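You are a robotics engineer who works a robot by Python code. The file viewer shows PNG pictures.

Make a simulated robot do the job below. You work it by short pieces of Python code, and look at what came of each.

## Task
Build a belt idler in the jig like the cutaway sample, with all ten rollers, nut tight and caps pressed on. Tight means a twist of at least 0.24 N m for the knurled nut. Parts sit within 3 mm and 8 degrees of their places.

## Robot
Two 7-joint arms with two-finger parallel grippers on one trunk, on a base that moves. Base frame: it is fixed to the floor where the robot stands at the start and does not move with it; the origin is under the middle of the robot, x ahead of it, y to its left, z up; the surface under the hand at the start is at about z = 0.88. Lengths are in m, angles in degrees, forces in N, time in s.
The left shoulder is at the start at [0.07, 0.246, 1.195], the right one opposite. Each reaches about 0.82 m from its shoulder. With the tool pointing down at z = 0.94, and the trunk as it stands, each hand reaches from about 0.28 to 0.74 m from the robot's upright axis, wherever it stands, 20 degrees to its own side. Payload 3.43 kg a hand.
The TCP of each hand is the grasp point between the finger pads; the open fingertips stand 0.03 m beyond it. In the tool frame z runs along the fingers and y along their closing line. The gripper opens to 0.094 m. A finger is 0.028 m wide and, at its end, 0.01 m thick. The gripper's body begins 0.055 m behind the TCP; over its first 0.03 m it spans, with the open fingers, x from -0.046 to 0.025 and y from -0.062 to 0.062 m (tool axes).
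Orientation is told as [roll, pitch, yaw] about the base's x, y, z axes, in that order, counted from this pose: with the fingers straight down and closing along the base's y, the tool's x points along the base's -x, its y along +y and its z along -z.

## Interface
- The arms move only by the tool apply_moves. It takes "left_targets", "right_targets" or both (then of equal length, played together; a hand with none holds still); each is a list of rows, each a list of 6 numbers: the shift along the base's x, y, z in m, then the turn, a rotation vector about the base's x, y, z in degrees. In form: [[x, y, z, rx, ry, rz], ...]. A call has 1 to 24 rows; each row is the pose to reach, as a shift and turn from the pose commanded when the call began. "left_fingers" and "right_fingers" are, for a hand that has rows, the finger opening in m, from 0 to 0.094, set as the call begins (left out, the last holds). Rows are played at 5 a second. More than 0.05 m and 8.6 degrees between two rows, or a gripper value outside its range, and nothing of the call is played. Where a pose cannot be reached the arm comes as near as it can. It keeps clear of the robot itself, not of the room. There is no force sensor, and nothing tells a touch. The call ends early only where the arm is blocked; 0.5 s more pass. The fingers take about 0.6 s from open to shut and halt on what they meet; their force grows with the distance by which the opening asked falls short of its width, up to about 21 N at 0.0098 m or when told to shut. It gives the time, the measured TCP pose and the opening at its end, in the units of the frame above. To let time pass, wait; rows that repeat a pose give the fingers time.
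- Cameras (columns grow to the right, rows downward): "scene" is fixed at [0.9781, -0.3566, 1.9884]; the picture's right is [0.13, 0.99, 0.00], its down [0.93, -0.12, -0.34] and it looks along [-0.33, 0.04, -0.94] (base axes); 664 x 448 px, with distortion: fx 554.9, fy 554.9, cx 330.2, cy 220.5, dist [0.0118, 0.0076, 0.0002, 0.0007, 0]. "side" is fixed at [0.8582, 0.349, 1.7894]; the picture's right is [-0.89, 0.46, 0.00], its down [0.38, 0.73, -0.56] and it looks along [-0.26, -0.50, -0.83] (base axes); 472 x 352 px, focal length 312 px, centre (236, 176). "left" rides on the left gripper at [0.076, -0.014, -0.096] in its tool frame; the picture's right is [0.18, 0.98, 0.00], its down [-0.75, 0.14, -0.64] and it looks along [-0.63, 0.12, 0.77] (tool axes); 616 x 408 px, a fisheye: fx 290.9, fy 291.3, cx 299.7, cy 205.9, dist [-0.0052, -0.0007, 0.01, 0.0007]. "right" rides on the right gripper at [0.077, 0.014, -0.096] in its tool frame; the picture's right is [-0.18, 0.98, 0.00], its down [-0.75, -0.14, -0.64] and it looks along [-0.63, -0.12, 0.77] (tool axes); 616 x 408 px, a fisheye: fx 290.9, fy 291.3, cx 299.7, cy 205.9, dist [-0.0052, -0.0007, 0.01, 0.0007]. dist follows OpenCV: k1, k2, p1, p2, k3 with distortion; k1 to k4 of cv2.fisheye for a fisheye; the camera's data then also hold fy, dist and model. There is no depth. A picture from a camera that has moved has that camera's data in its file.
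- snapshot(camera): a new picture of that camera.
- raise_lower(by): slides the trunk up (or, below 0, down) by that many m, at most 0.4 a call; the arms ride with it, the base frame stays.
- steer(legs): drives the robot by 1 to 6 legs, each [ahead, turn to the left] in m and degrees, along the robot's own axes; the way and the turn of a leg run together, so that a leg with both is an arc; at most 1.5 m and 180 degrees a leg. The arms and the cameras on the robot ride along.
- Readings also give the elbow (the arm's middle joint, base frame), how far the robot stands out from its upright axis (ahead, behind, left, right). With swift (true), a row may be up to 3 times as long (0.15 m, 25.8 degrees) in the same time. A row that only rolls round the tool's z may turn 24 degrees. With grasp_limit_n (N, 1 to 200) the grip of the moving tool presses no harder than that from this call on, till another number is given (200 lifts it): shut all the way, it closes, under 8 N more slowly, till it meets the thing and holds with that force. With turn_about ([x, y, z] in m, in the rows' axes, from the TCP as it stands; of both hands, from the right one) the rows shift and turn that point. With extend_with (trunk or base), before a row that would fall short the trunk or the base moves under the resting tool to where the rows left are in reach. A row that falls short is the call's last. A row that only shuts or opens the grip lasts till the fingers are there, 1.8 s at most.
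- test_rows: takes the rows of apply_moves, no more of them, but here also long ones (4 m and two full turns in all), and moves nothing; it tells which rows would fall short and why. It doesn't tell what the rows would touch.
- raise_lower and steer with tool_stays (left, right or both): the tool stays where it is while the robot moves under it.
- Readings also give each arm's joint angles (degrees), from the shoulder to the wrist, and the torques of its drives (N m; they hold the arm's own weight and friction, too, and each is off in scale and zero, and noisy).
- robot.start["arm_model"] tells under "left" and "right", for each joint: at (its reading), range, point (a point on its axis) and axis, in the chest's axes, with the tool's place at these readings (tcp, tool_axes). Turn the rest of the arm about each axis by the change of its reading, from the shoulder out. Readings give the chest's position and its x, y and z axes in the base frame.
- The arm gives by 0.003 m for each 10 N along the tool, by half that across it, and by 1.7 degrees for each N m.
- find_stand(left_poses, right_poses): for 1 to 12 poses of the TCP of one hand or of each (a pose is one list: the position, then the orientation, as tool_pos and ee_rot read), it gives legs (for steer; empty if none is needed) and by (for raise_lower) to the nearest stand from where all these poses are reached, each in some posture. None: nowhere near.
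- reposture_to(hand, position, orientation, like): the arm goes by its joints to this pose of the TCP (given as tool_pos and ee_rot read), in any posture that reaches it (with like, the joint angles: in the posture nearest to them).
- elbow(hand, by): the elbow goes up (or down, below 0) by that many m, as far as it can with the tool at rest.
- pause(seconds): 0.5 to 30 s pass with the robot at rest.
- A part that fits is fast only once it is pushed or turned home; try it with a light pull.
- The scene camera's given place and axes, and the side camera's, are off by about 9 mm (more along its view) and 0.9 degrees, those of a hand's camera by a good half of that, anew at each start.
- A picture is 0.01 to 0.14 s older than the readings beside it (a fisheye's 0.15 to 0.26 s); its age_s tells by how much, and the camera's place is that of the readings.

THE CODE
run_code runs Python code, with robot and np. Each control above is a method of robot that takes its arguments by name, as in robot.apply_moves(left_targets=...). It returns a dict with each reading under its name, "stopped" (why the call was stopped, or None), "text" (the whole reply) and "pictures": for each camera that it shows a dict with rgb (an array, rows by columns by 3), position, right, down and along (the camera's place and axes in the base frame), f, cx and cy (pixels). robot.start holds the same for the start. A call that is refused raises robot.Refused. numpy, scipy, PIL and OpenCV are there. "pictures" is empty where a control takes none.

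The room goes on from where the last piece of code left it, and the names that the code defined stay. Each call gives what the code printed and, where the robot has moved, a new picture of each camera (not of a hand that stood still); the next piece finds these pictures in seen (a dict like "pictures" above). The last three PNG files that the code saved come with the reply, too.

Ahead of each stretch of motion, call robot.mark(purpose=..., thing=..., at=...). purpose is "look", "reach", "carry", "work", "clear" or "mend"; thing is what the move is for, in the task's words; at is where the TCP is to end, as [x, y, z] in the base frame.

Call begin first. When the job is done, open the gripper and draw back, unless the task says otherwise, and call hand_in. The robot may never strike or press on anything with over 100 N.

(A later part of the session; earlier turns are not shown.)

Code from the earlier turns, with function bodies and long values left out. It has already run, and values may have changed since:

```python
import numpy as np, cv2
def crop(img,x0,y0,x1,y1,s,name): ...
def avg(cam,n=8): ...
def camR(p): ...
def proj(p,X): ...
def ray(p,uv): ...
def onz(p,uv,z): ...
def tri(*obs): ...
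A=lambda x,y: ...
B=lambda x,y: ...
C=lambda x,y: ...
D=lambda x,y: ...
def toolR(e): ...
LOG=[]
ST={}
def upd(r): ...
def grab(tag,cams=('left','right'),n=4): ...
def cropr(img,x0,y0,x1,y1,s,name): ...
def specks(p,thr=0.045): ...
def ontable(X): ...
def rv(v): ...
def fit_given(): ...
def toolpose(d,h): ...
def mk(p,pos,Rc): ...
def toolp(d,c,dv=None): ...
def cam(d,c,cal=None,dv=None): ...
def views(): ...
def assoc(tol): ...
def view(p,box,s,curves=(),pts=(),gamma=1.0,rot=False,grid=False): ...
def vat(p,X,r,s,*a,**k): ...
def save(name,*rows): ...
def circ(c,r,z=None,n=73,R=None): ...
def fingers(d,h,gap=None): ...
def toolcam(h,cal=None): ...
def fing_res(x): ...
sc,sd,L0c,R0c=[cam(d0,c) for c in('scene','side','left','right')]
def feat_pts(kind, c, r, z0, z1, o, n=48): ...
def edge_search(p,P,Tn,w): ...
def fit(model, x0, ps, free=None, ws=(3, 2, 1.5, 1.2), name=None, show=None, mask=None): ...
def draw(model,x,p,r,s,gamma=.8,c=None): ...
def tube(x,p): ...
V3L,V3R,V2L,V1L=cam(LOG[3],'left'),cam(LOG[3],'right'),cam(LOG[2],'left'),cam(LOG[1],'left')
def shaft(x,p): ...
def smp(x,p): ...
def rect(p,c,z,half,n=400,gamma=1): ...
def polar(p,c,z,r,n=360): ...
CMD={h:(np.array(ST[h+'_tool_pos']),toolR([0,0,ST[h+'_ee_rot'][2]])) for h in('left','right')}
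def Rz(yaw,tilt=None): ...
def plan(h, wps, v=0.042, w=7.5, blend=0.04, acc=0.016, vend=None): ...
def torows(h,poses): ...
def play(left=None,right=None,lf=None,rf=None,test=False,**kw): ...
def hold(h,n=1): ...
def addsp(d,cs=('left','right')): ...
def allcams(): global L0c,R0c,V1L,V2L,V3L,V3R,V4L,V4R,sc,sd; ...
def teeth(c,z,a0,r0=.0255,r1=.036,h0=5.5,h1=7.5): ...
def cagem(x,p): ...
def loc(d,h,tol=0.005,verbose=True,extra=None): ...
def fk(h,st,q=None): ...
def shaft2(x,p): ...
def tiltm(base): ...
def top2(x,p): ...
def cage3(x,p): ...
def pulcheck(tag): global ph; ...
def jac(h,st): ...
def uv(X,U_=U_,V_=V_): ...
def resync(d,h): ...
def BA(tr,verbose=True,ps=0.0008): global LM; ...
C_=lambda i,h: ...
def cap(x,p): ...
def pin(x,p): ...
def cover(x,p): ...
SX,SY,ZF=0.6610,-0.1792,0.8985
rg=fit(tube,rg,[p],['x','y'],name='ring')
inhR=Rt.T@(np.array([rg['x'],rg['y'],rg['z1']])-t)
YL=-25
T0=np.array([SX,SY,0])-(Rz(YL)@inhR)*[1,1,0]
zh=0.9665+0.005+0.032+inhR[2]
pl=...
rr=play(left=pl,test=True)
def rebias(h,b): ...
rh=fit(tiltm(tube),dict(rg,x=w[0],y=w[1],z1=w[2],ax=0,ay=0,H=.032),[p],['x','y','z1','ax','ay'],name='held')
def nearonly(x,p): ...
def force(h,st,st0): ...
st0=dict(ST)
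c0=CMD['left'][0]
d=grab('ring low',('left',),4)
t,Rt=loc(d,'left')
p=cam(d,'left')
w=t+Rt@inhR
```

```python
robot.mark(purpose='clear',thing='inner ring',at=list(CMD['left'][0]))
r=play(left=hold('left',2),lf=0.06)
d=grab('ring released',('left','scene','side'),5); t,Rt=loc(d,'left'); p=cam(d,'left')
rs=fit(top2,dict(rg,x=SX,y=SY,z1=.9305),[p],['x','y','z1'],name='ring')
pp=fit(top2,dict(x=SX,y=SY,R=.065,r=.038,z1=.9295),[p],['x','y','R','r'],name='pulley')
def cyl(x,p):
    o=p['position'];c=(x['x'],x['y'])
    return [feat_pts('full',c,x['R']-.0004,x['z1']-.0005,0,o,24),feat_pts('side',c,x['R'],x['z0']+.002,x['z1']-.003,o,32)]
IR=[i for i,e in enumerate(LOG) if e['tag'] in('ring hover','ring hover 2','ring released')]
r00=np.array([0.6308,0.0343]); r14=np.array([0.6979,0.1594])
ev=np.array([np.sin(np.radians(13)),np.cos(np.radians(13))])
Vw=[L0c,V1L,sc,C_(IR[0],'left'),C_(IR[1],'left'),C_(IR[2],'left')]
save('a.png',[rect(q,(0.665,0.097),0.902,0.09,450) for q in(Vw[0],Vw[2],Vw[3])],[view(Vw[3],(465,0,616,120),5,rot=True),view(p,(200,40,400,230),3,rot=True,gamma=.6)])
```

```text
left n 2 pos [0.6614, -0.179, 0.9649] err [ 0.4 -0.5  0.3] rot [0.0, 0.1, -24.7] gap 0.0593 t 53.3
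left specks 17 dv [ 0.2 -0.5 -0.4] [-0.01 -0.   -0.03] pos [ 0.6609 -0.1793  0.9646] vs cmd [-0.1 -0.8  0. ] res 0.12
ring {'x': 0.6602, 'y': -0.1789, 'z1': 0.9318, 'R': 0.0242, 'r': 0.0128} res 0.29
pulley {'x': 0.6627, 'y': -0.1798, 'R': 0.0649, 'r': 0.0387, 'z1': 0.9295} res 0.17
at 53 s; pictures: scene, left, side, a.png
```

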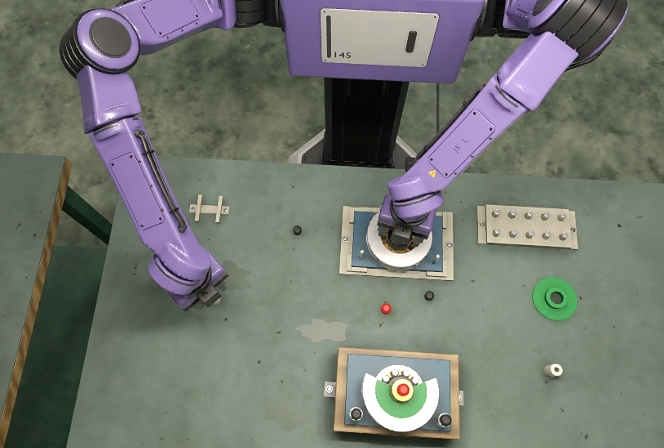

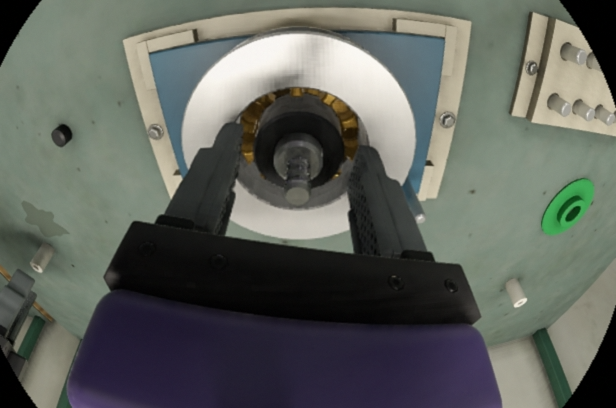

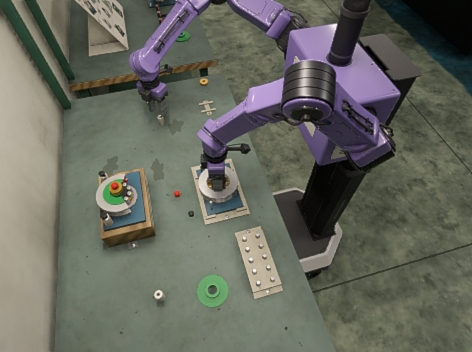

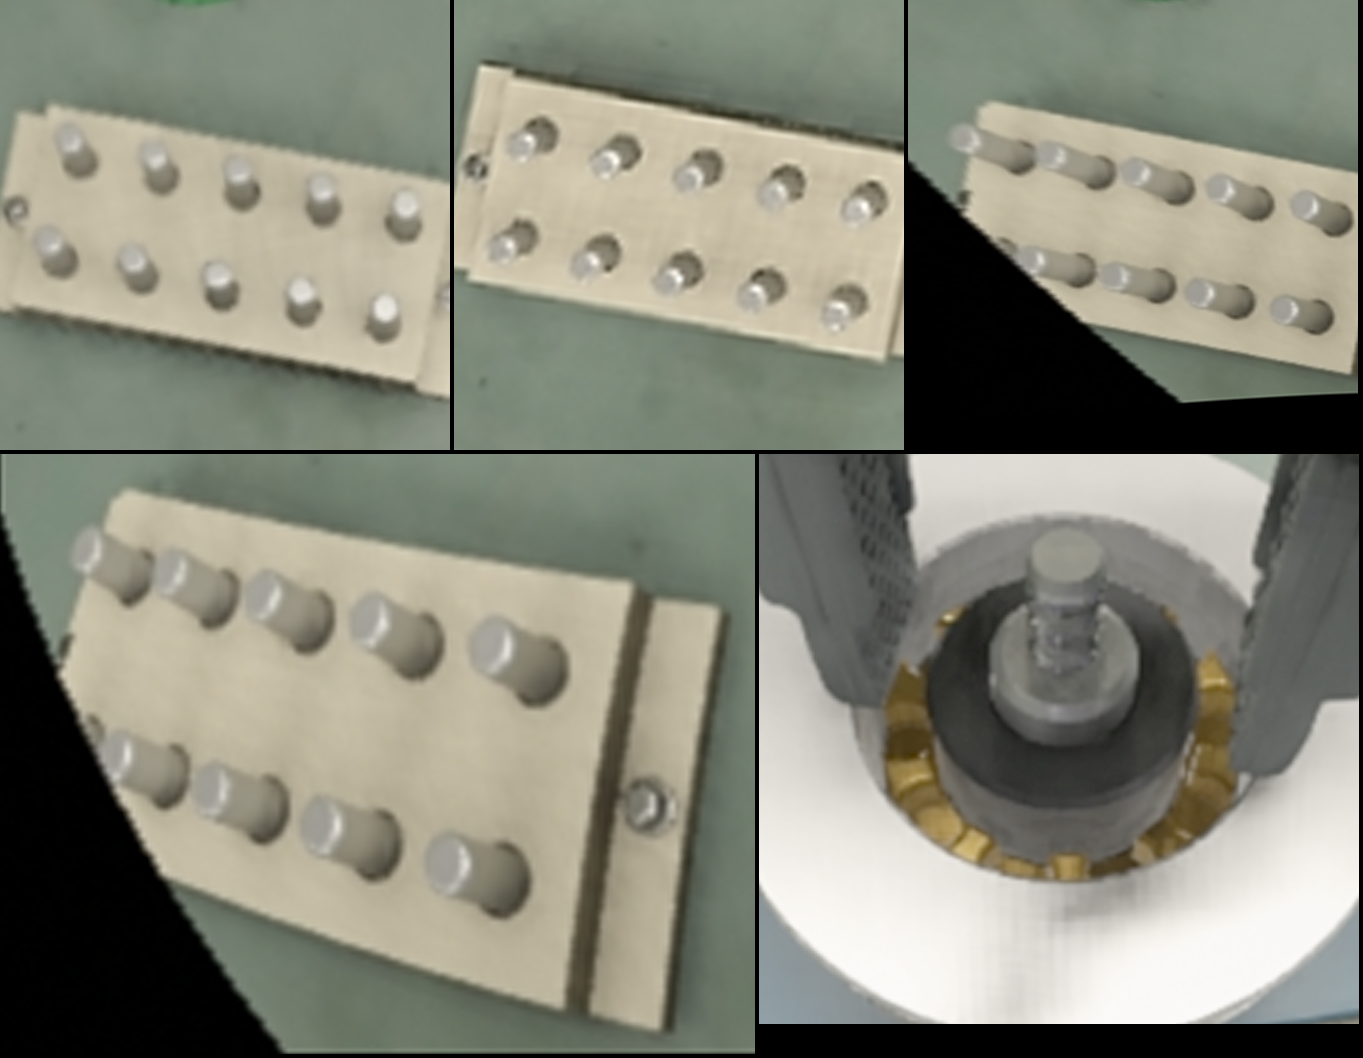

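```python
def px2w(px,py,x0=0): return np.array([0.665+0.09-(py+.5)*0.18/450,0.097+0.09-(px-x0+.5)*0.18/450])
X1,e=tri((Vw[0],proj(Vw[0],[*px2w(385,309),.902])[0]),(Vw[2],proj(Vw[2],[*px2w(837,316,454),.902])[0]),(Vw[3],proj(Vw[3],[*px2w(1285,310,908),.902])[0]));print(X1,e)
X2,e=tri((Vw[0],proj(Vw[0],[*px2w(69,138),.902])[0]),(Vw[2],proj(Vw[2],[*px2w(522,144,454),.902])[0]),(Vw[3],proj(Vw[3],[*px2w(963,138,908),.902])[0]));print(X2,e)
X3,e=tri((Vw[0],proj(Vw[0],[*px2w(405,203),.902])[0]),(Vw[2],proj(Vw[2],[*px2w(856,208,454),.902])[0]),(Vw[3],proj(Vw[3],[*px2w(1306,206,908),.902])[0]));print(X3,e)
ROL=[]
for j in range(5):
    for i in range(2):
        c=X1+i*(X3-X1)+j*(X2-X3)/4
        vs=[q for q in Vw if (lambda u:10<u[0]<600 and 10<u[1]<400 and (q.get('model')!='fisheye' or np.hypot(u[0]-300,u[1]-206)<325))(proj(q,c)[0])]
        f_=fit(cyl,dict(x=c[0],y=c[1],R=.006,z0=.894,z1=X1[2]),vs,['x','y'] if j>1 else ['x','y','R','z1'],ws=(1.5,1.2,1),name=f'r{j}{i} n{len(vs)}'); ROL.append(f_)
save('a.png',[draw(cyl,ROL[k],Vw[v],18,8) for k,v in((0,0),(0,3),(0,5),(1,4))])
for q in(Vw[3],Vw[4],cam(LOG[19],'scene')):
    for z in(0.9145,):
        g=polar(q,(SX+.001,SY),z,0.031); 
save('b.png',[rect(q,(SX,SY),z,0.045,450,.7) for q,z in((Vw[3],.9145),(Vw[4],.9145),(Vw[5],.9145))])
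```

```text
[0.6297 0.0327 0.9057] [array([-0.2,  0.1]), array([0.2, 0. ]), array([-0.2, -0.4])]
[0.6976 0.1582 0.9058] [array([0. , 0.3]), array([ 0.1, -0.3]), array([-0.6, -0. ])]
[0.6719 0.0252 0.9046] [array([ 0.2, -0.1]), array([ 0. , -0.2]), array([-0.3,  0.5])]
r00 n6 {'x': 0.6299, 'y': 0.0319, 'R': 0.006, 'z0': 0.894, 'z1': 0.9079} res 0.24
r01 n6 {'x': 0.672, 'y': 0.0262, 'R': 0.0061, 'z0': 0.894, 'z1': 0.9054} res 0.23
r10 n5 {'x': 0.6363, 'y': 0.0647, 'R': 0.006, 'z0': 0.894, 'z1': 0.9082} res 0.25
r11 n6 {'x': 0.6782, 'y': 0.0588, 'R': 0.0062, 'z0': 0.894, 'z1': 0.9062} res 0.24
r20 n4 {'x': 0.6436, 'y': 0.1011, 'R': 0.006, 'z0': 0.894, 'z1': 0.9057} res 0.27
r21 n5 {'x': 0.685, 'y': 0.0926, 'R': 0.006, 'z0': 0.894, 'z1': 0.9057} res 0.24
r30 n3 {'x': 0.6502, 'y': 0.1332, 'R': 0.006, 'z0': 0.894, 'z1': 0.9057} res 0.3
r31 n4 {'x': 0.6915, 'y': 0.126, 'R': 0.006, 'z0': 0.894, 'z1': 0.9057} res 0.24
r40 n3 {'x': 0.6567, 'y': 0.1671, 'R': 0.006, 'z0': 0.894, 'z1': 0.9057} res 0.26
r41 n4 {'x': 0.6979, 'y': 0.1592, 'R': 0.006, 'z0': 0.894, 'z1': 0.9057} res 0.14
at 53 s; pictures: a.png, b.png
```

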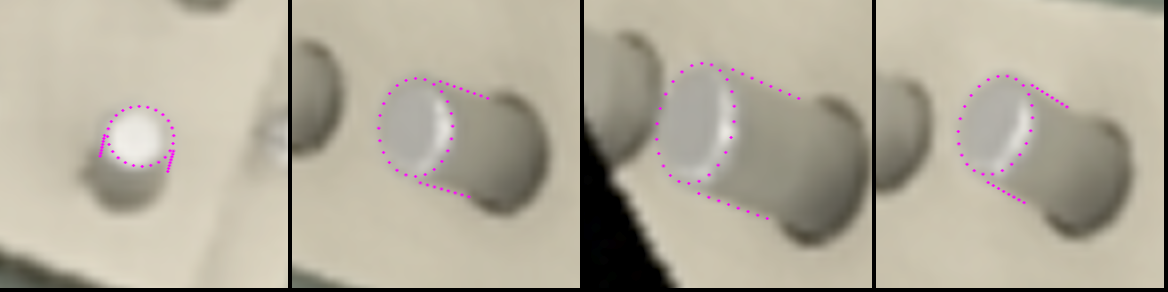

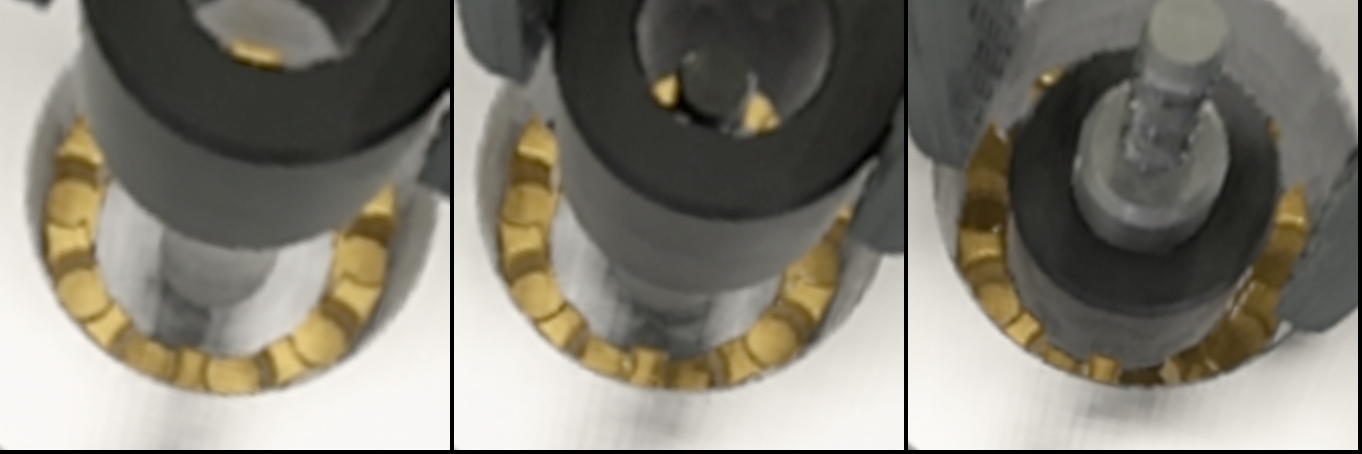

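```python
RP=[np.array([f_['x'],f_['y']]) for f_ in ROL]
c0=CMD['left'][0]
robot.mark(purpose='clear',thing='inner ring',at=[c0[0],c0[1],1.015])
r=play(left=plan('left',[((c0[0],c0[1]+.002,1.015),None)],vend=0.02))
robot.mark(purpose='reach',thing='roller 1',at=[*RP[1],0.932])
r=play(left=plan('left',[((0.668,-0.10,1.015),-20),((RP[1][0],RP[1][1],0.985),-11),((RP[1][0],RP[1][1],0.948),-11,.02)],blend=.025),lf=0.022)
d=grab('above roller',('left','scene','side'),5); t,Rt=loc(d,'left'); p=cam(d,'left')
for k in range(6):
    ROL[k]=fit(cyl,dict(ROL[k],R=.006,z1=.9062,z0=.891),[p,L0c,C_(IR[0],'left')],['x','y','z1'],ws=(2,1.5,1),name=f'r{k}')
save('a.png',view(p,(200,0,480,220),4,[(circ([f_['x'],f_['y'],f_['z1']],.0055),0) for f_ in ROL]+fingers(d,'left'),rot=True))
scp=cam(d,'scene');sdp=cam(d,'side')
pp=fit(top2,dict(x=SX,y=SY,R=.065,r=.038,z1=.9295),[scp,sdp,p,C_(-2,'left')],['x','y','R','r','z1'],name='pulley')
save('b.png',[draw(top2,pp,scp,40,8),draw(top2,pp,p,70,5)])
```

```text
left n 3 pos [0.6606, -0.1774, 1.0153] err [-0.4 -0.9  0.3] rot [-0.1, 0.1, -24.7] gap 0.0598 t 54.5
left n 9 pos [0.671, 0.0251, 0.9486] err [-1.  -1.1  0.6] rot [0.2, -0.1, -11.1] gap 0.022 t 56.8
left specks 6 dv [-0.1  0.2  0.6] [-0.    0.01  0.01] pos [0.6705 0.0256 0.9494] vs cmd [-1.5 -0.5  1.4] res 0.11
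r0 {'x': 0.6297, 'y': 0.0313, 'R': 0.006, 'z0': 0.891, 'z1': 0.9088} res 0.3
r1 {'x': 0.6718, 'y': 0.0259, 'R': 0.006, 'z0': 0.891, 'z1': 0.9056} res 0.24
r2 {'x': 0.6362, 'y': 0.0642, 'R': 0.006, 'z0': 0.891, 'z1': 0.9089} res 0.22
r3 {'x': 0.6779, 'y': 0.0581, 'R': 0.006, 'z0': 0.891, 'z1': 0.9068} res 0.3
r4 {'x': 0.6435, 'y': 0.1009, 'R': 0.006, 'z0': 0.891, 'z1': 0.9054} res 0.29
r5 {'x': 0.6847, 'y': 0.0919, 'R': 0.006, 'z0': 0.891, 'z1': 0.9065} res 0.24
pulley {'x': 0.6615, 'y': -0.1796, 'R': 0.0649, 'r': 0.0376, 'z1': 0.9301} res 0.23
at 57 s; pictures: scene, left, side, a.png, b.png
```

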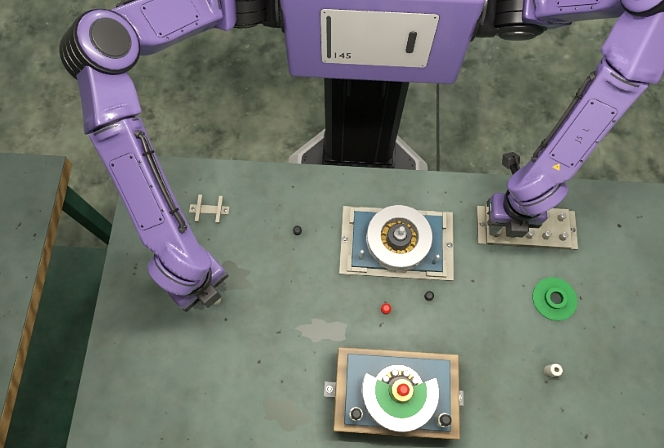

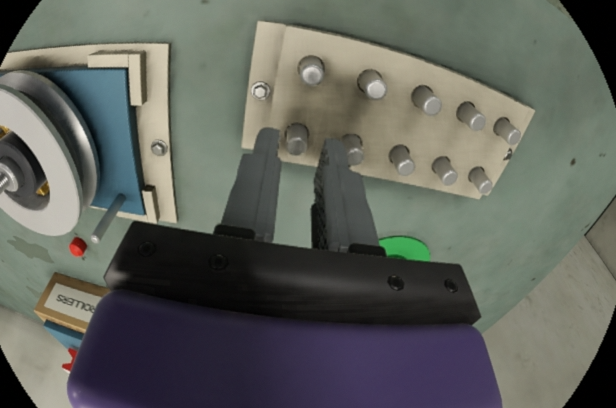

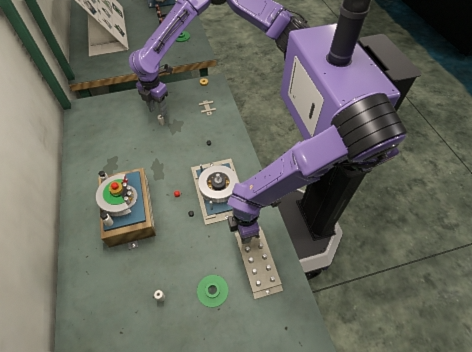

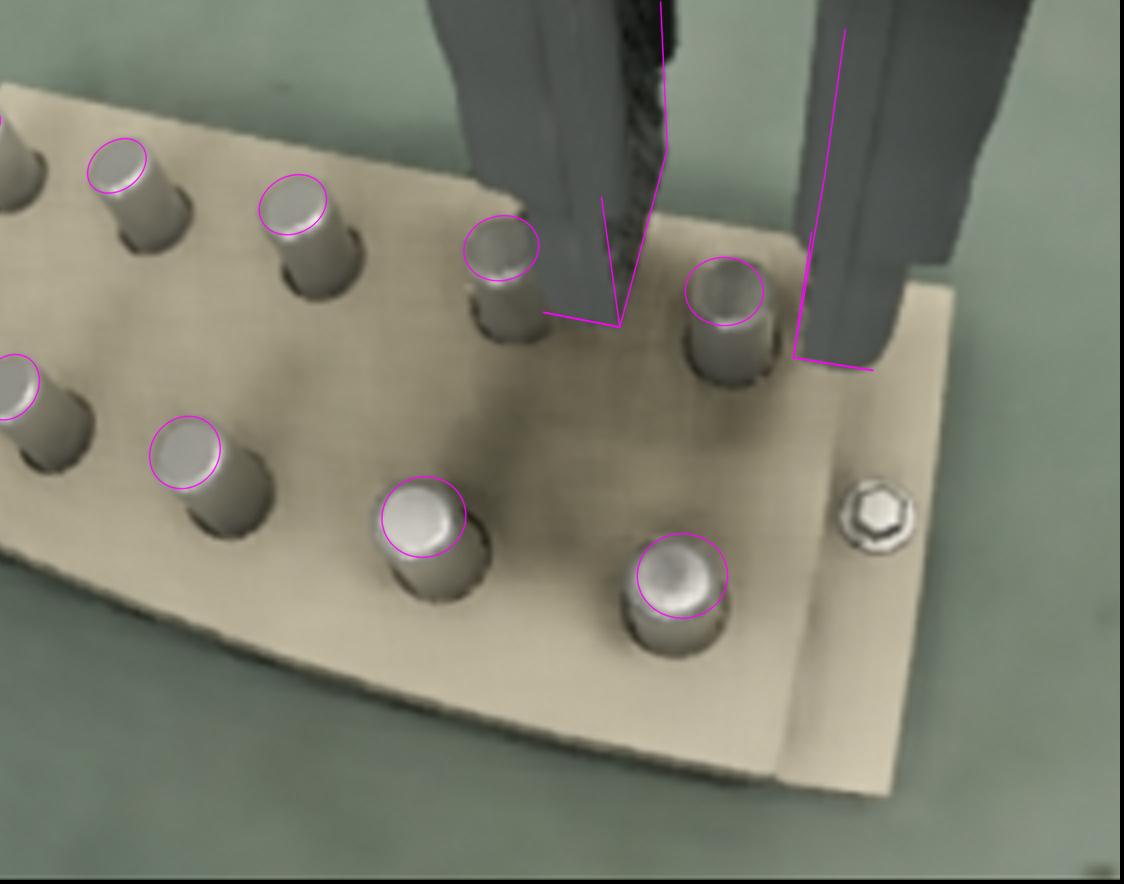

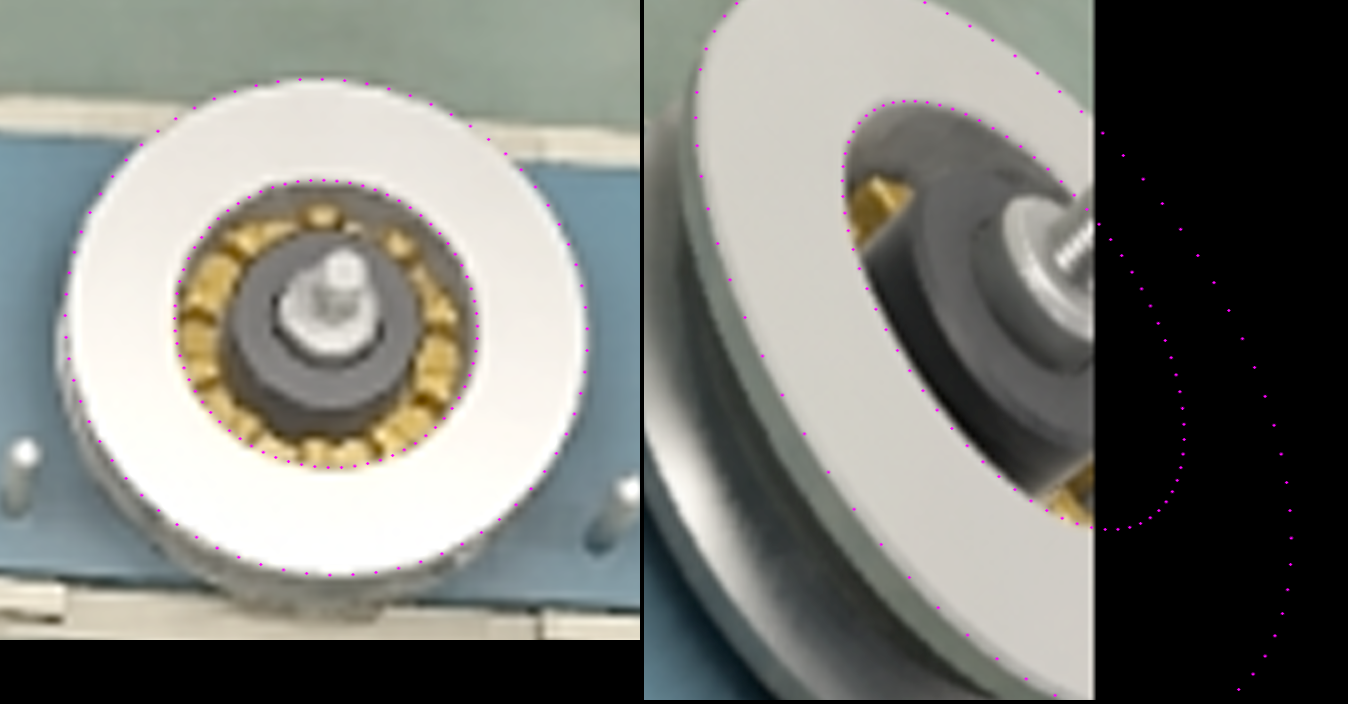

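```python
ZR=0.9065
for j in range(5):
    for i in range(2):
        c=np.array([.6718,.0259])+j*np.array([.0065,.0333])+(1-i)*np.array([-.0412,.008])
        ROL[2*j+i]=fit(cyl,dict(x=c[0],y=c[1],R=.006,z1=ZR,z0=.891),[p,L0c],['x','y'],ws=(1.5,1,1)); RP[2*j+i]=np.array([ROL[2*j+i]['x'],ROL[2*j+i]['y']]); print(j,i,RP[2*j+i],np.round((RP[2*j+i]-c)*1e3,1))
tgt=np.r_[RP[1],ZR+.026]
r=play(left=plan('left',[(CMD['left'][0]+tgt-t,None,.008)]))
r=play(left=hold('left'),lf=0.0)
d=grab('roller gripped',('left',),4); t,Rt=loc(d,'left'); p=cam(d,'left')
f_=fit(cyl,ROL[1],[p],['x','y'],ws=(2,1.5,1),name='roller'); inh=Rt.T@(np.array([f_['x'],f_['y'],ZR])-t); print(inh)
save('a.png',view(p,(250,90,350,190),9,[circ([f_['x'],f_['y'],ZR],.0055)]+fingers(d,'left'),rot=True,gamma=.7))
```

```text
0 0 [0.6304 0.0342] [-0.2  0.3]
0 1 [0.6713 0.026 ] [-0.5  0.1]
1 0 [0.6365 0.0676] [-0.6  0.4]
1 1 [0.6775 0.0592] [-0.8  0. ]
2 0 [0.6434 0.1002] [-0.2 -0.3]
2 1 [0.6848 0.0919] [ 0.  -0.6]
3 0 [0.6498 0.1333] [-0.3 -0.5]
3 1 [0.6914 0.1253] [ 0.1 -0.5]
4 0 [0.6564 0.1668] [-0.2 -0.3]
4 1 [0.6975 0.1584] [-0.3 -0.7]
left n 3 pos [0.673, 0.0272, 0.932] err [0.2 0.6 0.9] rot [0.2, -0.1, -11.1] gap 0.022 t 57.9
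left n 1 pos [0.6724, 0.025, 0.9309] err [-0.4 -1.6 -0.2] rot [0.2, -0.1, -11.1] gap 0.0107 t 58.4
left specks 4 dv [-0.1  0.2 -0.5] [-0.    0.    0.04] pos [0.6722 0.0257 0.9305] vs cmd [-0.6 -0.8 -0.5] res 0.22
roller {'x': 0.672, 'y': 0.026, 'R': 0.006, 'z1': 0.9065, 'z0': 0.891} res 0.14
[0.0003 0.0002 0.024 ]
at 58 s; pictures: scene, left, side, a.png
```

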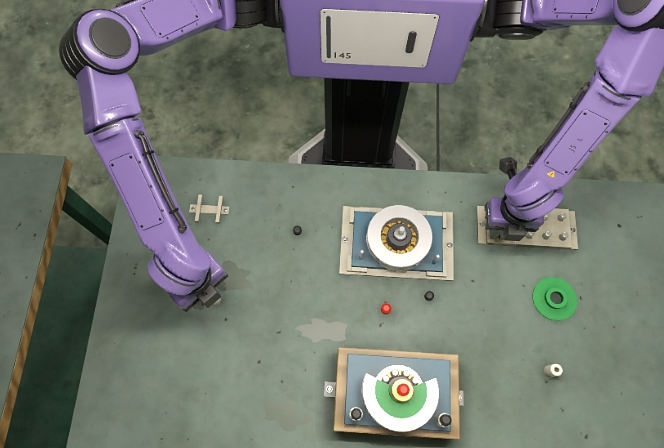

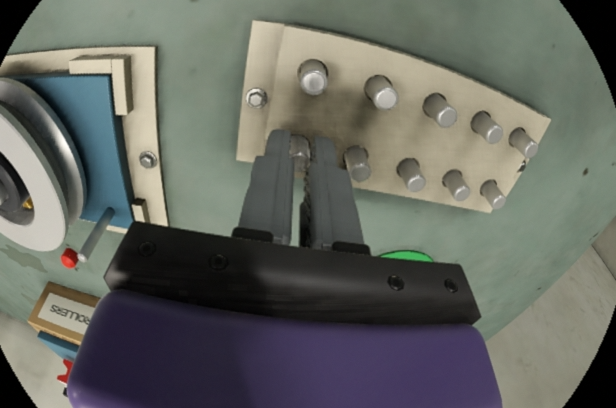

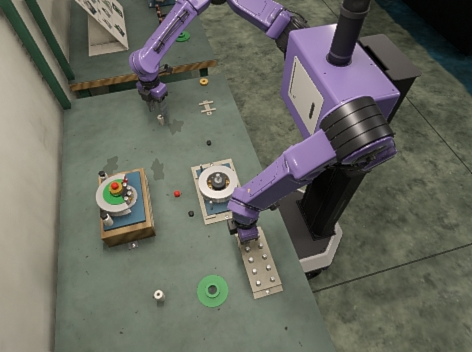

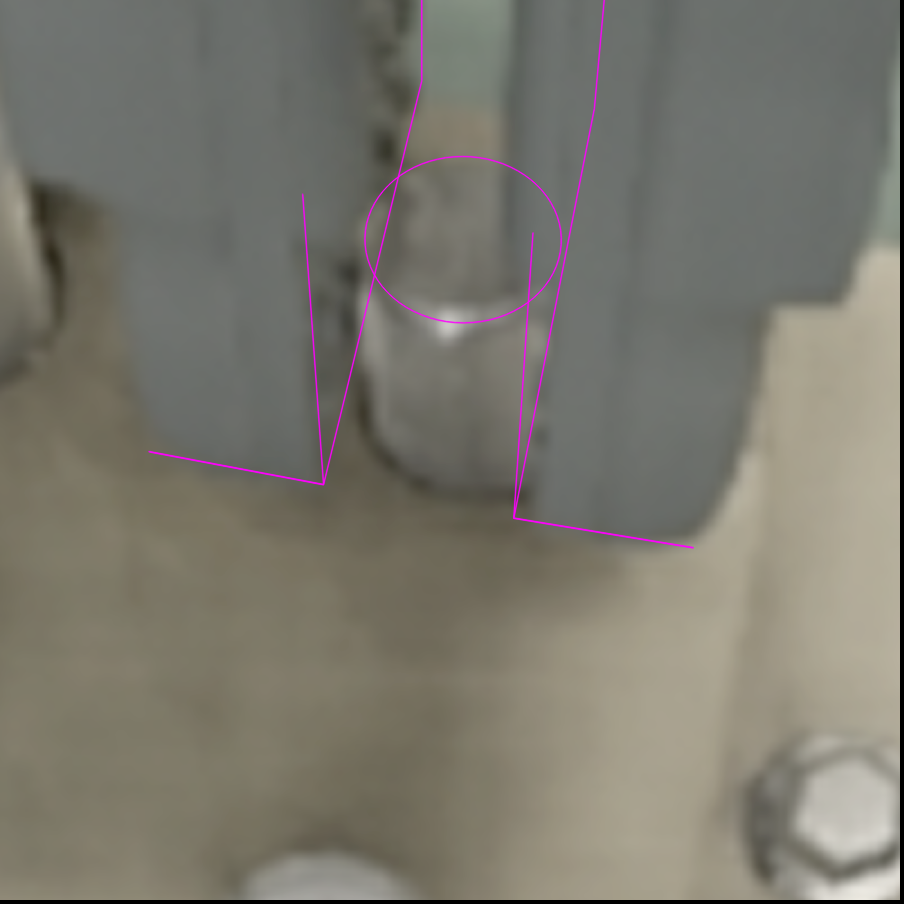

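```python
RPC=0.0307; CX,CY=SX+.0002,SY-.0002
def pocket(a): return np.array([CX+RPC*np.cos(np.radians(a)),CY+RPC*np.sin(np.radians(a))])
def cylcurves(c,R,ztop,zbot,o,Q=np.eye(3)):
    P,_=feat_pts('side',(c[0],c[1]),R,zbot,ztop,o,8)
    return [(circ([c[0],c[1],zbot],R),0),(P[:2],0),(P[2:],0)]
a=79.1; yaw=-11; pk=pocket(a)
T0=np.r_[pk,0]-(Rz(yaw)@inh)*[1,1,0]
robot.mark(purpose='carry',thing='roller 1',at=[T0[0],T0[1],0.966])
c0=CMD['left'][0]
pl=plan('left',[((c0[0],c0[1],0.965),None,.02),((c0[0]-.001,c0[1]-.04,1.005),yaw),((T0[0]+.0008,T0[1]+.0005,1.005),yaw),((T0[0]+.0008,T0[1]+.0005,0.9875),yaw,.01)],blend=.025)
print(np.array([q[0] for q in pl]))
r=play(left=pl)
d=grab('roller hover',('left',),5); t,Rt=loc(d,'left'); p=cam(d,'left'); w=t+Rt@inh; print('roller',w,'pocket',pk)
save('a.png',view(p,(200,70,360,200),7,cylcurves(w,.006,w[2],w[2]-.028,p['position'])+[(circ([*pk,.9305],.006),2),(circ([SX,SY,.931],.0242),3)]+teeth([CX,CY],.9145,25.1),rot=True,gamma=.7))
```

```text
[[ 0.6728  0.0266  0.9474]
 [ 0.6727  0.023   0.9658]
 [ 0.6722  0.0041  0.9875]
 [ 0.6713 -0.0298  1.0044]
 [ 0.6702 -0.0709  1.005 ]
 [ 0.6692 -0.1057  1.005 ]
 [ 0.6685 -0.1312  1.005 ]
 [ 0.6681 -0.146   1.0038]
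 [ 0.668  -0.149   0.9967]
 [ 0.668  -0.149   0.9875]]
left n 10 pos [0.6678, -0.151, 0.9864] err [-0.2 -2.  -1.1] rot [0.0, -0.1, -11.1] gap 0.0105 t 60.9
left specks 19 dv [-0.2  0.4  0.8] [0.04 0.02 0.02] pos [ 0.6675 -0.15    0.9874] vs cmd [-0.5 -1.  -0.1] res 0.12
roller [ 0.6673 -0.1498  0.9633] pocket [ 0.667  -0.1493]
at 61 s; pictures: scene, left, side, a.png
```

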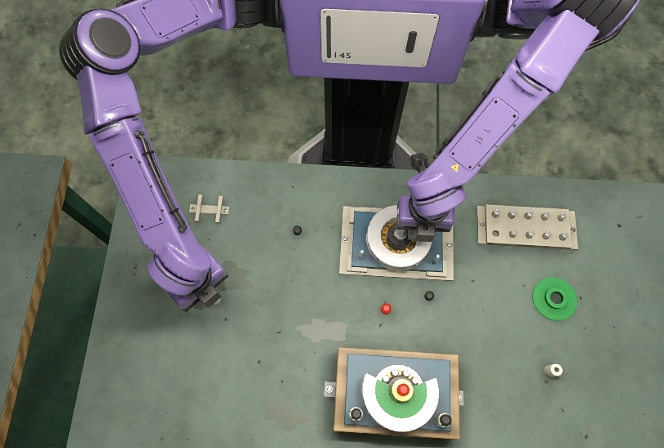

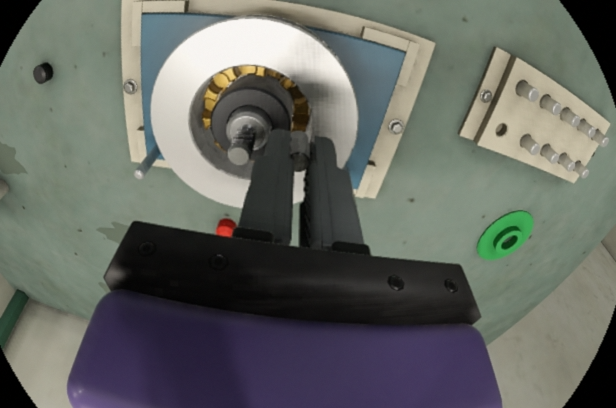

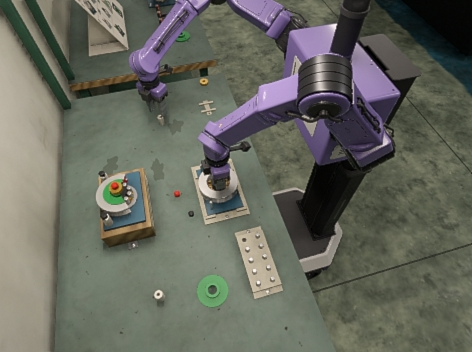

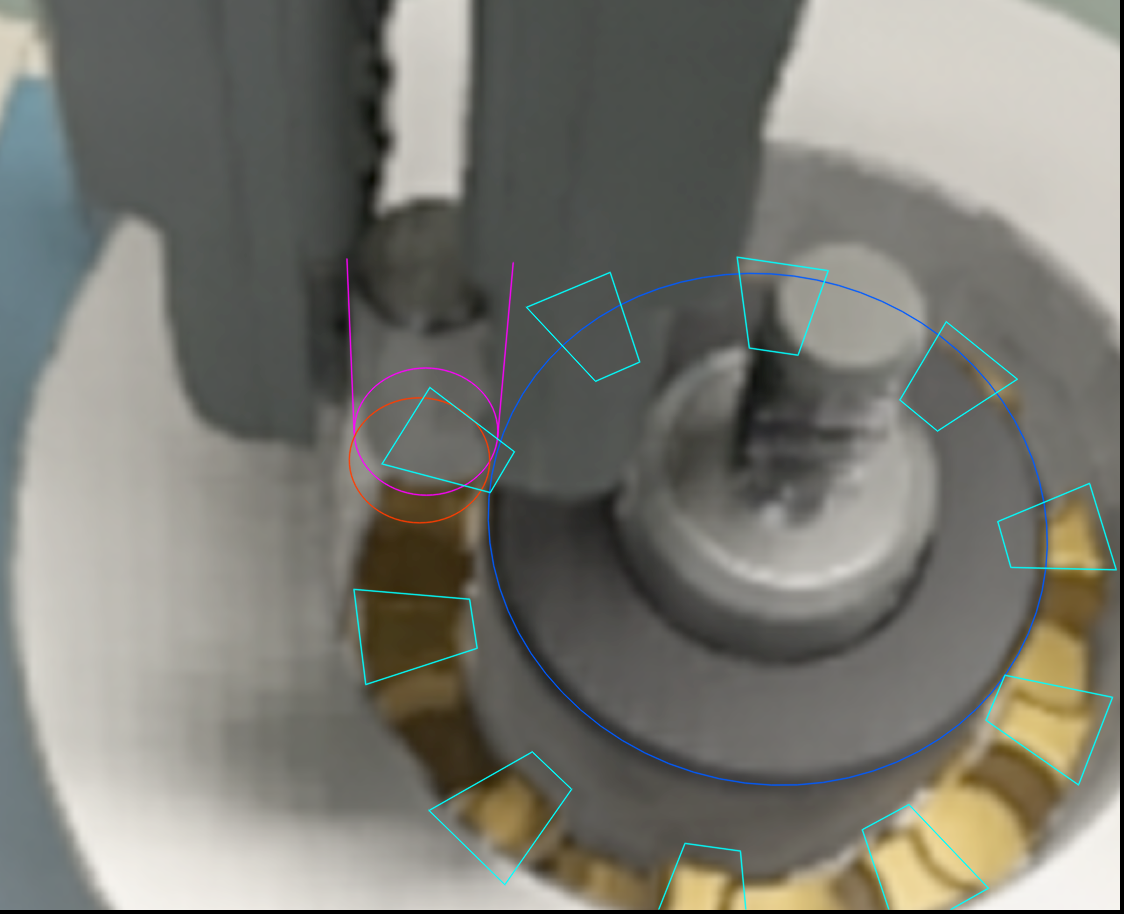

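```python
st0=dict(ST); c0=CMD['left'][0]; dl=pk-w[:2]
r=play(left=plan('left',[(c0+[dl[0],dl[1],-.004],None,.004),(c0+[dl[0],dl[1],0.9658-t[2]],None,.006)]))
print('force',force('left',ST,st0))
d=grab('roller low',('left',),4); t,Rt=loc(d,'left'); p=cam(d,'left'); w=t+Rt@inh; print('roller',w,'pocket',pk)
save('a.png',view(p,(220,90,360,200),7,cylcurves(w,.006,w[2],w[2]-.027,p['position'])+teeth([CX,CY],.9145,25.1),rot=True,gamma=.6))
```

```text
left n 4 pos [0.6676, -0.1493, 0.9659] err [-0.1 -0.9 -0. ] rot [0.0, -0.2, -11.1] gap 0.0105 t 62.3
force [0.8126 0.1822 3.0177]
left specks 17 dv [ 0.1  0.  -0.3] [0.01 0.03 0.06] pos [ 0.6675 -0.1488  0.9656] vs cmd [-0.2 -0.3 -0.4] res 0.12
roller [ 0.6673 -0.1486  0.9416] pocket [ 0.667  -0.1493]
at 62 s; pictures: scene, left, side, a.png
```

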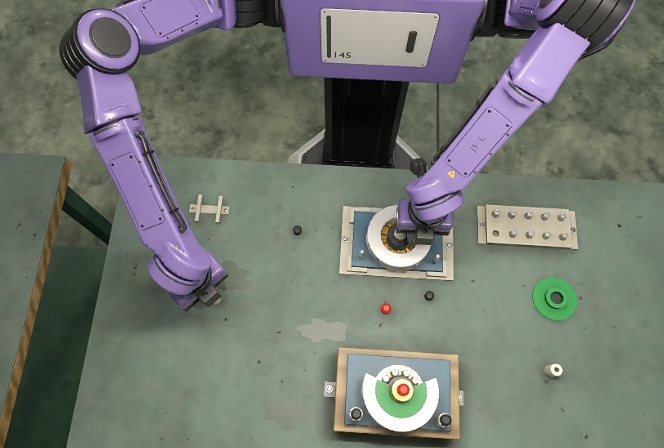

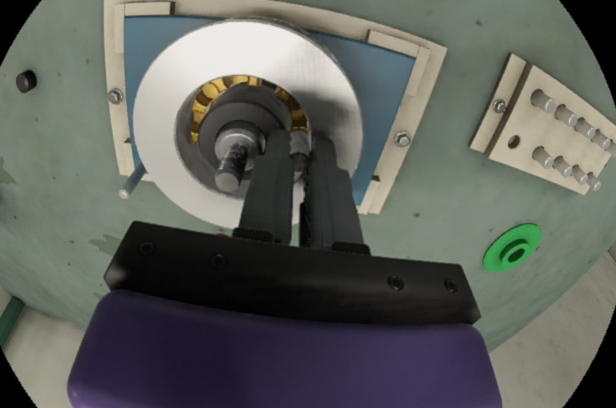

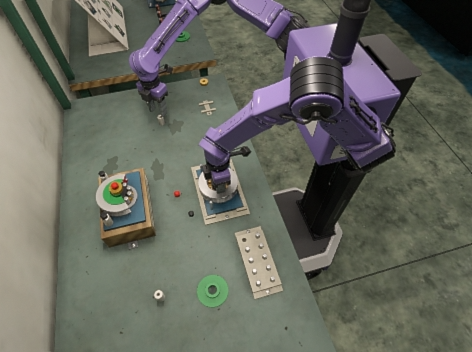

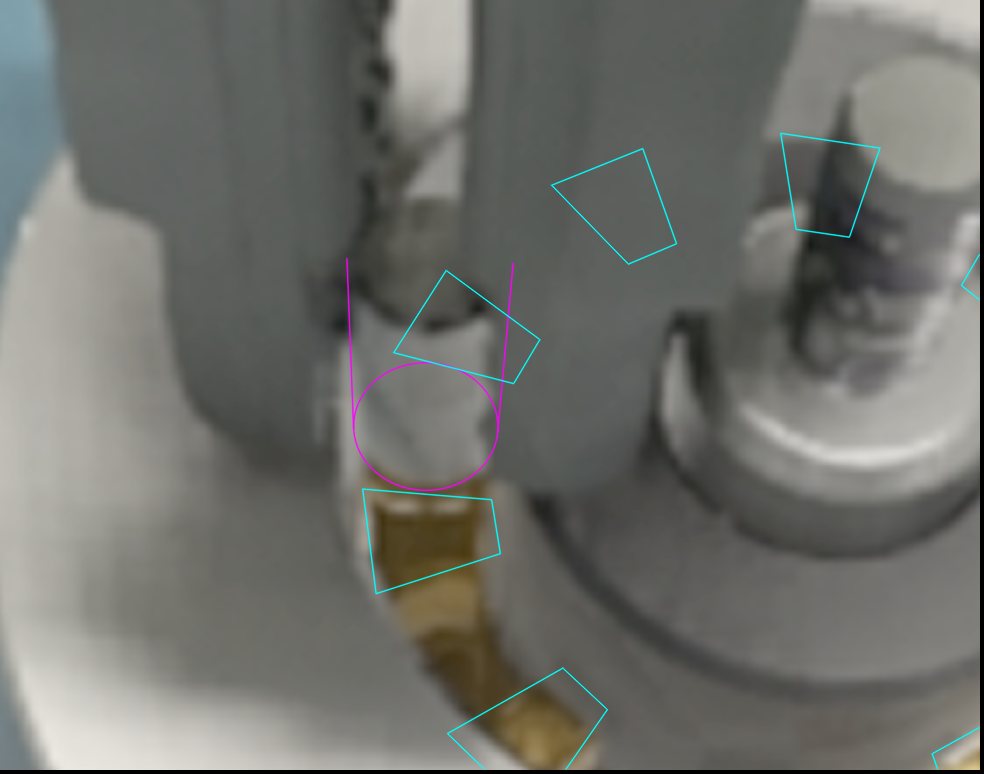

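```python
robot.mark(purpose='clear',thing='roller 1',at=list(CMD['left'][0]))
r=play(left=hold('left',2),lf=0.0165)
d=grab('roller released',('left',),4); t,Rt=loc(d,'left'); p=cam(d,'left')
save('a.png',[view(p,(250,90,350,190),7,c,rot=True,gamma=.6) for c in([],[circ([*pk,.9285],.0055)])])
```

```text
left n 2 pos [0.6685, -0.1463, 0.965] err [ 0.8  2.1 -0.9] rot [0.1, -0.2, -11.1] gap 0.0158 t 63.1
left specks 17 dv [-0.7 -0.6  0.2] [0.02 0.01 0.05] pos [ 0.668  -0.1471  0.9656] vs cmd [ 0.3  1.4 -0.4] res 0.11
at 63 s; pictures: scene, left, side, a.png
```

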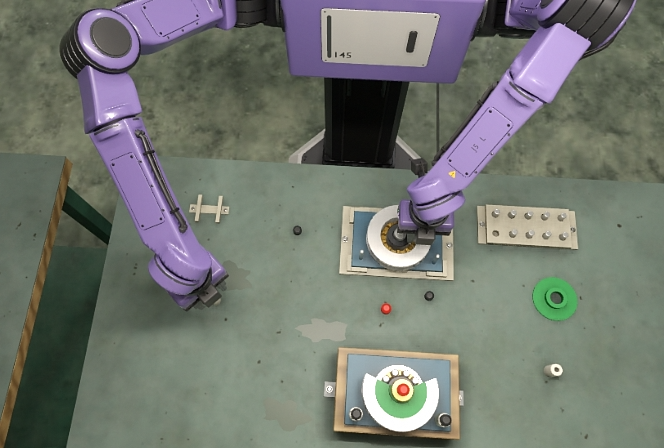

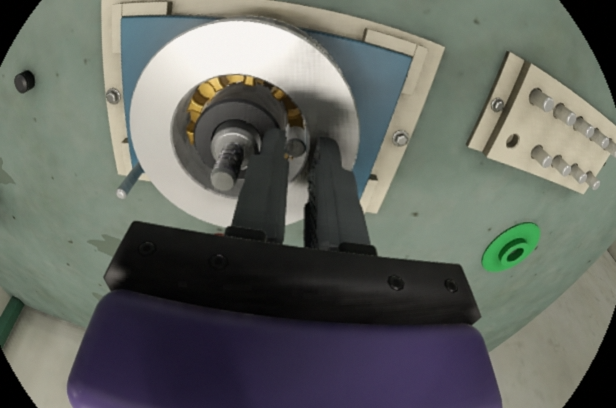

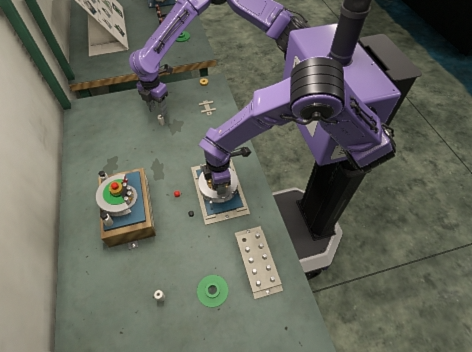

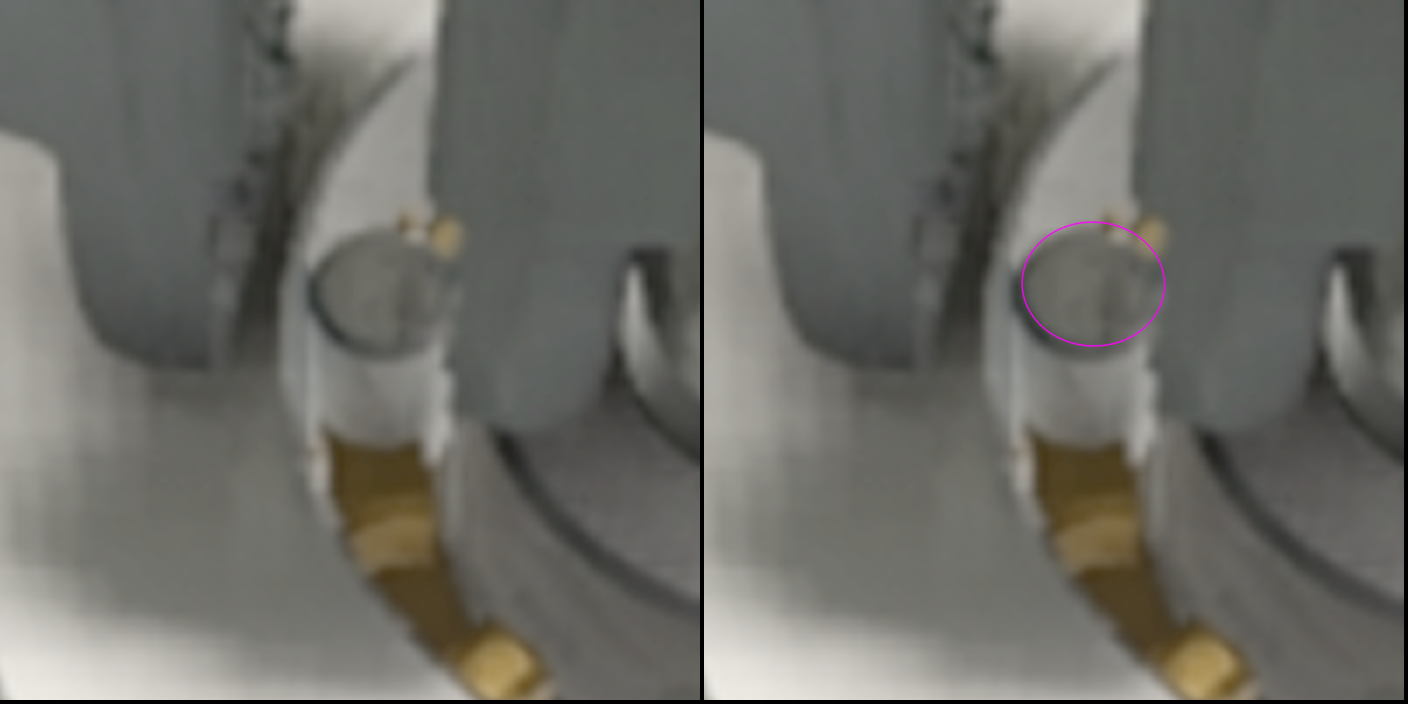

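```python
rebias('left',[-.0005,-.0005,0])
DONE=[79.1]; A0=0.0
def segdist(a,b,c):
    a,b,c=[np.array(q[:2]) for q in(a,b,c)]; f=np.clip((c-a)@(b-a)/((b-a)@(b-a)),0,1); return np.linalg.norm(a+f*(b-a)-c)
def pick_roller(k,yaw,n,out=(0,0),lf=0.021):
    global inh
    c0=CMD['left'][0]; tgt=np.r_[RP[k],ZR+.0262]
    robot.mark(purpose='reach',thing=f'roller {n}',at=list(tgt))
    y0=np.degrees(np.arctan2(-CMD['left'][1][1,0],-CMD['left'][1][0,0]))
    m=c0+(tgt-c0)*.3
    pl=plan('left',[((c0[0]+out[0],c0[1]+out[1],1.012),None,.03),((m[0],m[1],1.018),y0+(yaw-y0)*.35),((tgt[0],tgt[1],0.985),yaw),((tgt[0],tgt[1],0.95),yaw,.02),(tgt,yaw,.009)],blend=.02)
    rr=robot.test_rows(left_targets=torows('left',pl))
    assert 'every row' in rr['text'],rr['text']
    play(left=pl,lf=lf)
    d=grab('at roller',('left',),3); t,Rt=loc(d,'left'); p=cam(d,'left')
    f_=fit(cyl,ROL[k],[p],['x','y'],ws=(2.5,1.5,1)); w=np.array([f_['x'],f_['y'],ZR]); e=Rt.T@(w-t)-[0,0,.0262]; print('roller in tool, error',np.round(e*1e3,1),'fit shift',np.round((w[:2]-RP[k])*1e3,1))
    im=view(p,(250,95,350,195),4,[circ(w,.0055)],rot=True,gamma=.7)
    assert np.linalg.norm(w[:2]-RP[k])<0.002 and np.abs(e).max()<0.004
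    if abs(e[1])>.0014 or abs(e[2])>.0014 or abs(e[0])>.003: play(left=plan('left',[(CMD['left'][0]+Rt@e,None)]))
    r=play(left=hold('left'),lf=0.0); assert 0.0085<r['left_finger_gap']<0.0125
    d=grab('roller gripped',('left',),3); t,Rt=loc(d,'left'); p=cam(d,'left')
    f_=fit(cyl,f_,[p],['x','y'],ws=(2,1.5,1)); inh=Rt.T@(np.array([f_['x'],f_['y'],ZR])-t); print('in hand',np.round(inh*1e3,1)); inh[1]=0.0002
    return im
def carry_roller(a,yaw,n):
    pk=pocket(a+A0); T0=np.r_[pk,0]-(Rz(yaw)@inh)*[1,1,0]; c0=CMD['left'][0]
    robot.mark(purpose='carry',thing=f'roller {n}',at=[T0[0],T0[1],0.9655])
    zh=inh[2]+.027+.9355; zt=1.035 if segdist(c0,T0,(SX,SY))<0.026 else 1.008
    m=c0+(T0-c0)*.25
    pl=plan('left',[((c0[0],c0[1],0.967),None,.02),((m[0],m[1],zt),yaw),((T0[0],T0[1],zt),yaw),((T0[0],T0[1],zh),yaw,.014)],blend=.02)
    rr=robot.test_rows(left_targets=torows('left',pl)); assert 'every row' in rr['text'],rr['text']
    r=play(left=pl); assert 0.0085<r['left_finger_gap']<0.0125
    d=grab('roller hover',('left',),3); t,Rt=loc(d,'left'); p=cam(d,'left'); w=t+Rt@inh; print('off pocket',np.round((w[:2]-pk)*1e3,1))
    im=view(p,(230,60,370,190),3,cylcurves(w,.006,w[2],w[2]-.027,p['position'])+[(circ([*pocket(b+A0),.928],.0055),2) for b in DONE]+teeth([CX,CY],.9145,25.1+A0),rot=True,gamma=.7)
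    return im,(pk,w,t)
def drop_roller(a,n,info):
    pk,w,t=info; st0=dict(ST); c0=CMD['left'][0]; dl=pk-w[:2]; assert np.abs(dl).max()<0.004
    play(left=plan('left',[(c0+[dl[0],dl[1],-.0035],None,.004),(c0+[dl[0],dl[1],0.9657-t[2]],None,.006)]))
    F=force('left',ST,st0); d=grab('roller low',('left',),3); t,Rt=loc(d,'left'); p=cam(d,'left'); w=t+Rt@inh; print('force',np.round(F,1),'off pocket',np.round((w[:2]-pk)*1e3,1),'z',t[2])
    im1=view(p,(250,95,350,195),4,cylcurves(w,.006,w[2],w[2]-.027,p['position']),rot=True,gamma=.6)
    if F[2]>7 or t[2]>0.968: save('a.png',im1); raise RuntimeError('blocked')
    robot.mark(purpose='clear',thing=f'roller {n}',at=list(CMD['left'][0]))
    play(left=hold('left',2),lf=0.021); DONE.append(a)
    d=grab('roller released',('left',),3); t,Rt=loc(d,'left'); p=cam(d,'left')
    return [im1,vat(p,[SX,SY,.92],85,3,[(circ([*pocket(b+A0),.928],.0055),0) for b in DONE],rot=True,gamma=.6)]
i1=pick_roller(0,30,2,out=(.0006,.003),lf=None) if False else None
c0=CMD['left'][0]
robot.mark(purpose='clear',thing='roller 1',at=[c0[0],c0[1],0.985])
play(left=plan('left',[(c0+[.0005,.0025,.004],None),(c0+[.0007,.004,.02],None)],vend=.02))
i1=pick_roller(0,30,2)
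i2,info=carry_roller(223.1,30,2)
save('a.png',[i1,i2])
```

```text
left n 2 pos [0.6689, -0.1459, 0.9827] err [ 1.  -1.  -3.2] rot [0.0, -0.2, -11.1] gap 0.0169 t 64.2
left n 12 pos [0.6301, 0.0351, 0.9325] err [-0.3  0.9 -0.2] rot [-0.1, 0.1, 30.1] gap 0.0206 t 67.1
left specks 4 dv [-0.5 -1.4  0.1] [ 0.01 -0.    0.02] pos [0.6297 0.0332 0.9322] vs cmd [-0.7 -1.  -0.5] res 0.45
roller in tool, error [-0.6 -0.4 -0.5] fit shift [-0.  -1.1]
left n 1 pos [0.6302, 0.0349, 0.9325] err [-0.2  0.7 -0.2] rot [-0.1, 0.1, 30.1] gap 0.011 t 67.6
left specks 4 dv [-0.4 -1.3 -0.6] [-0.01  0.    0.01] pos [0.6298 0.0331 0.9315] vs cmd [-0.5 -1.1 -1.2] res 0.21
in hand [ 0.1  0.1 25. ]
left n 14 pos [0.6385, -0.2009, 0.9863] err [-0.5 -0.4 -1.2] rot [0.1, 0.0, 30.1] gap 0.011 t 71.0
left specks 15 dv [ 0.3 -0.4  1.3] [-0.01  0.02 -0.  ] pos [ 0.6391 -0.2012  0.9875] vs cmd [ 0.1 -0.7 -0. ] res 0.14
off pocket [ 0.1 -0.7]
at 71 s; pictures: scene, left, side, a.png
```

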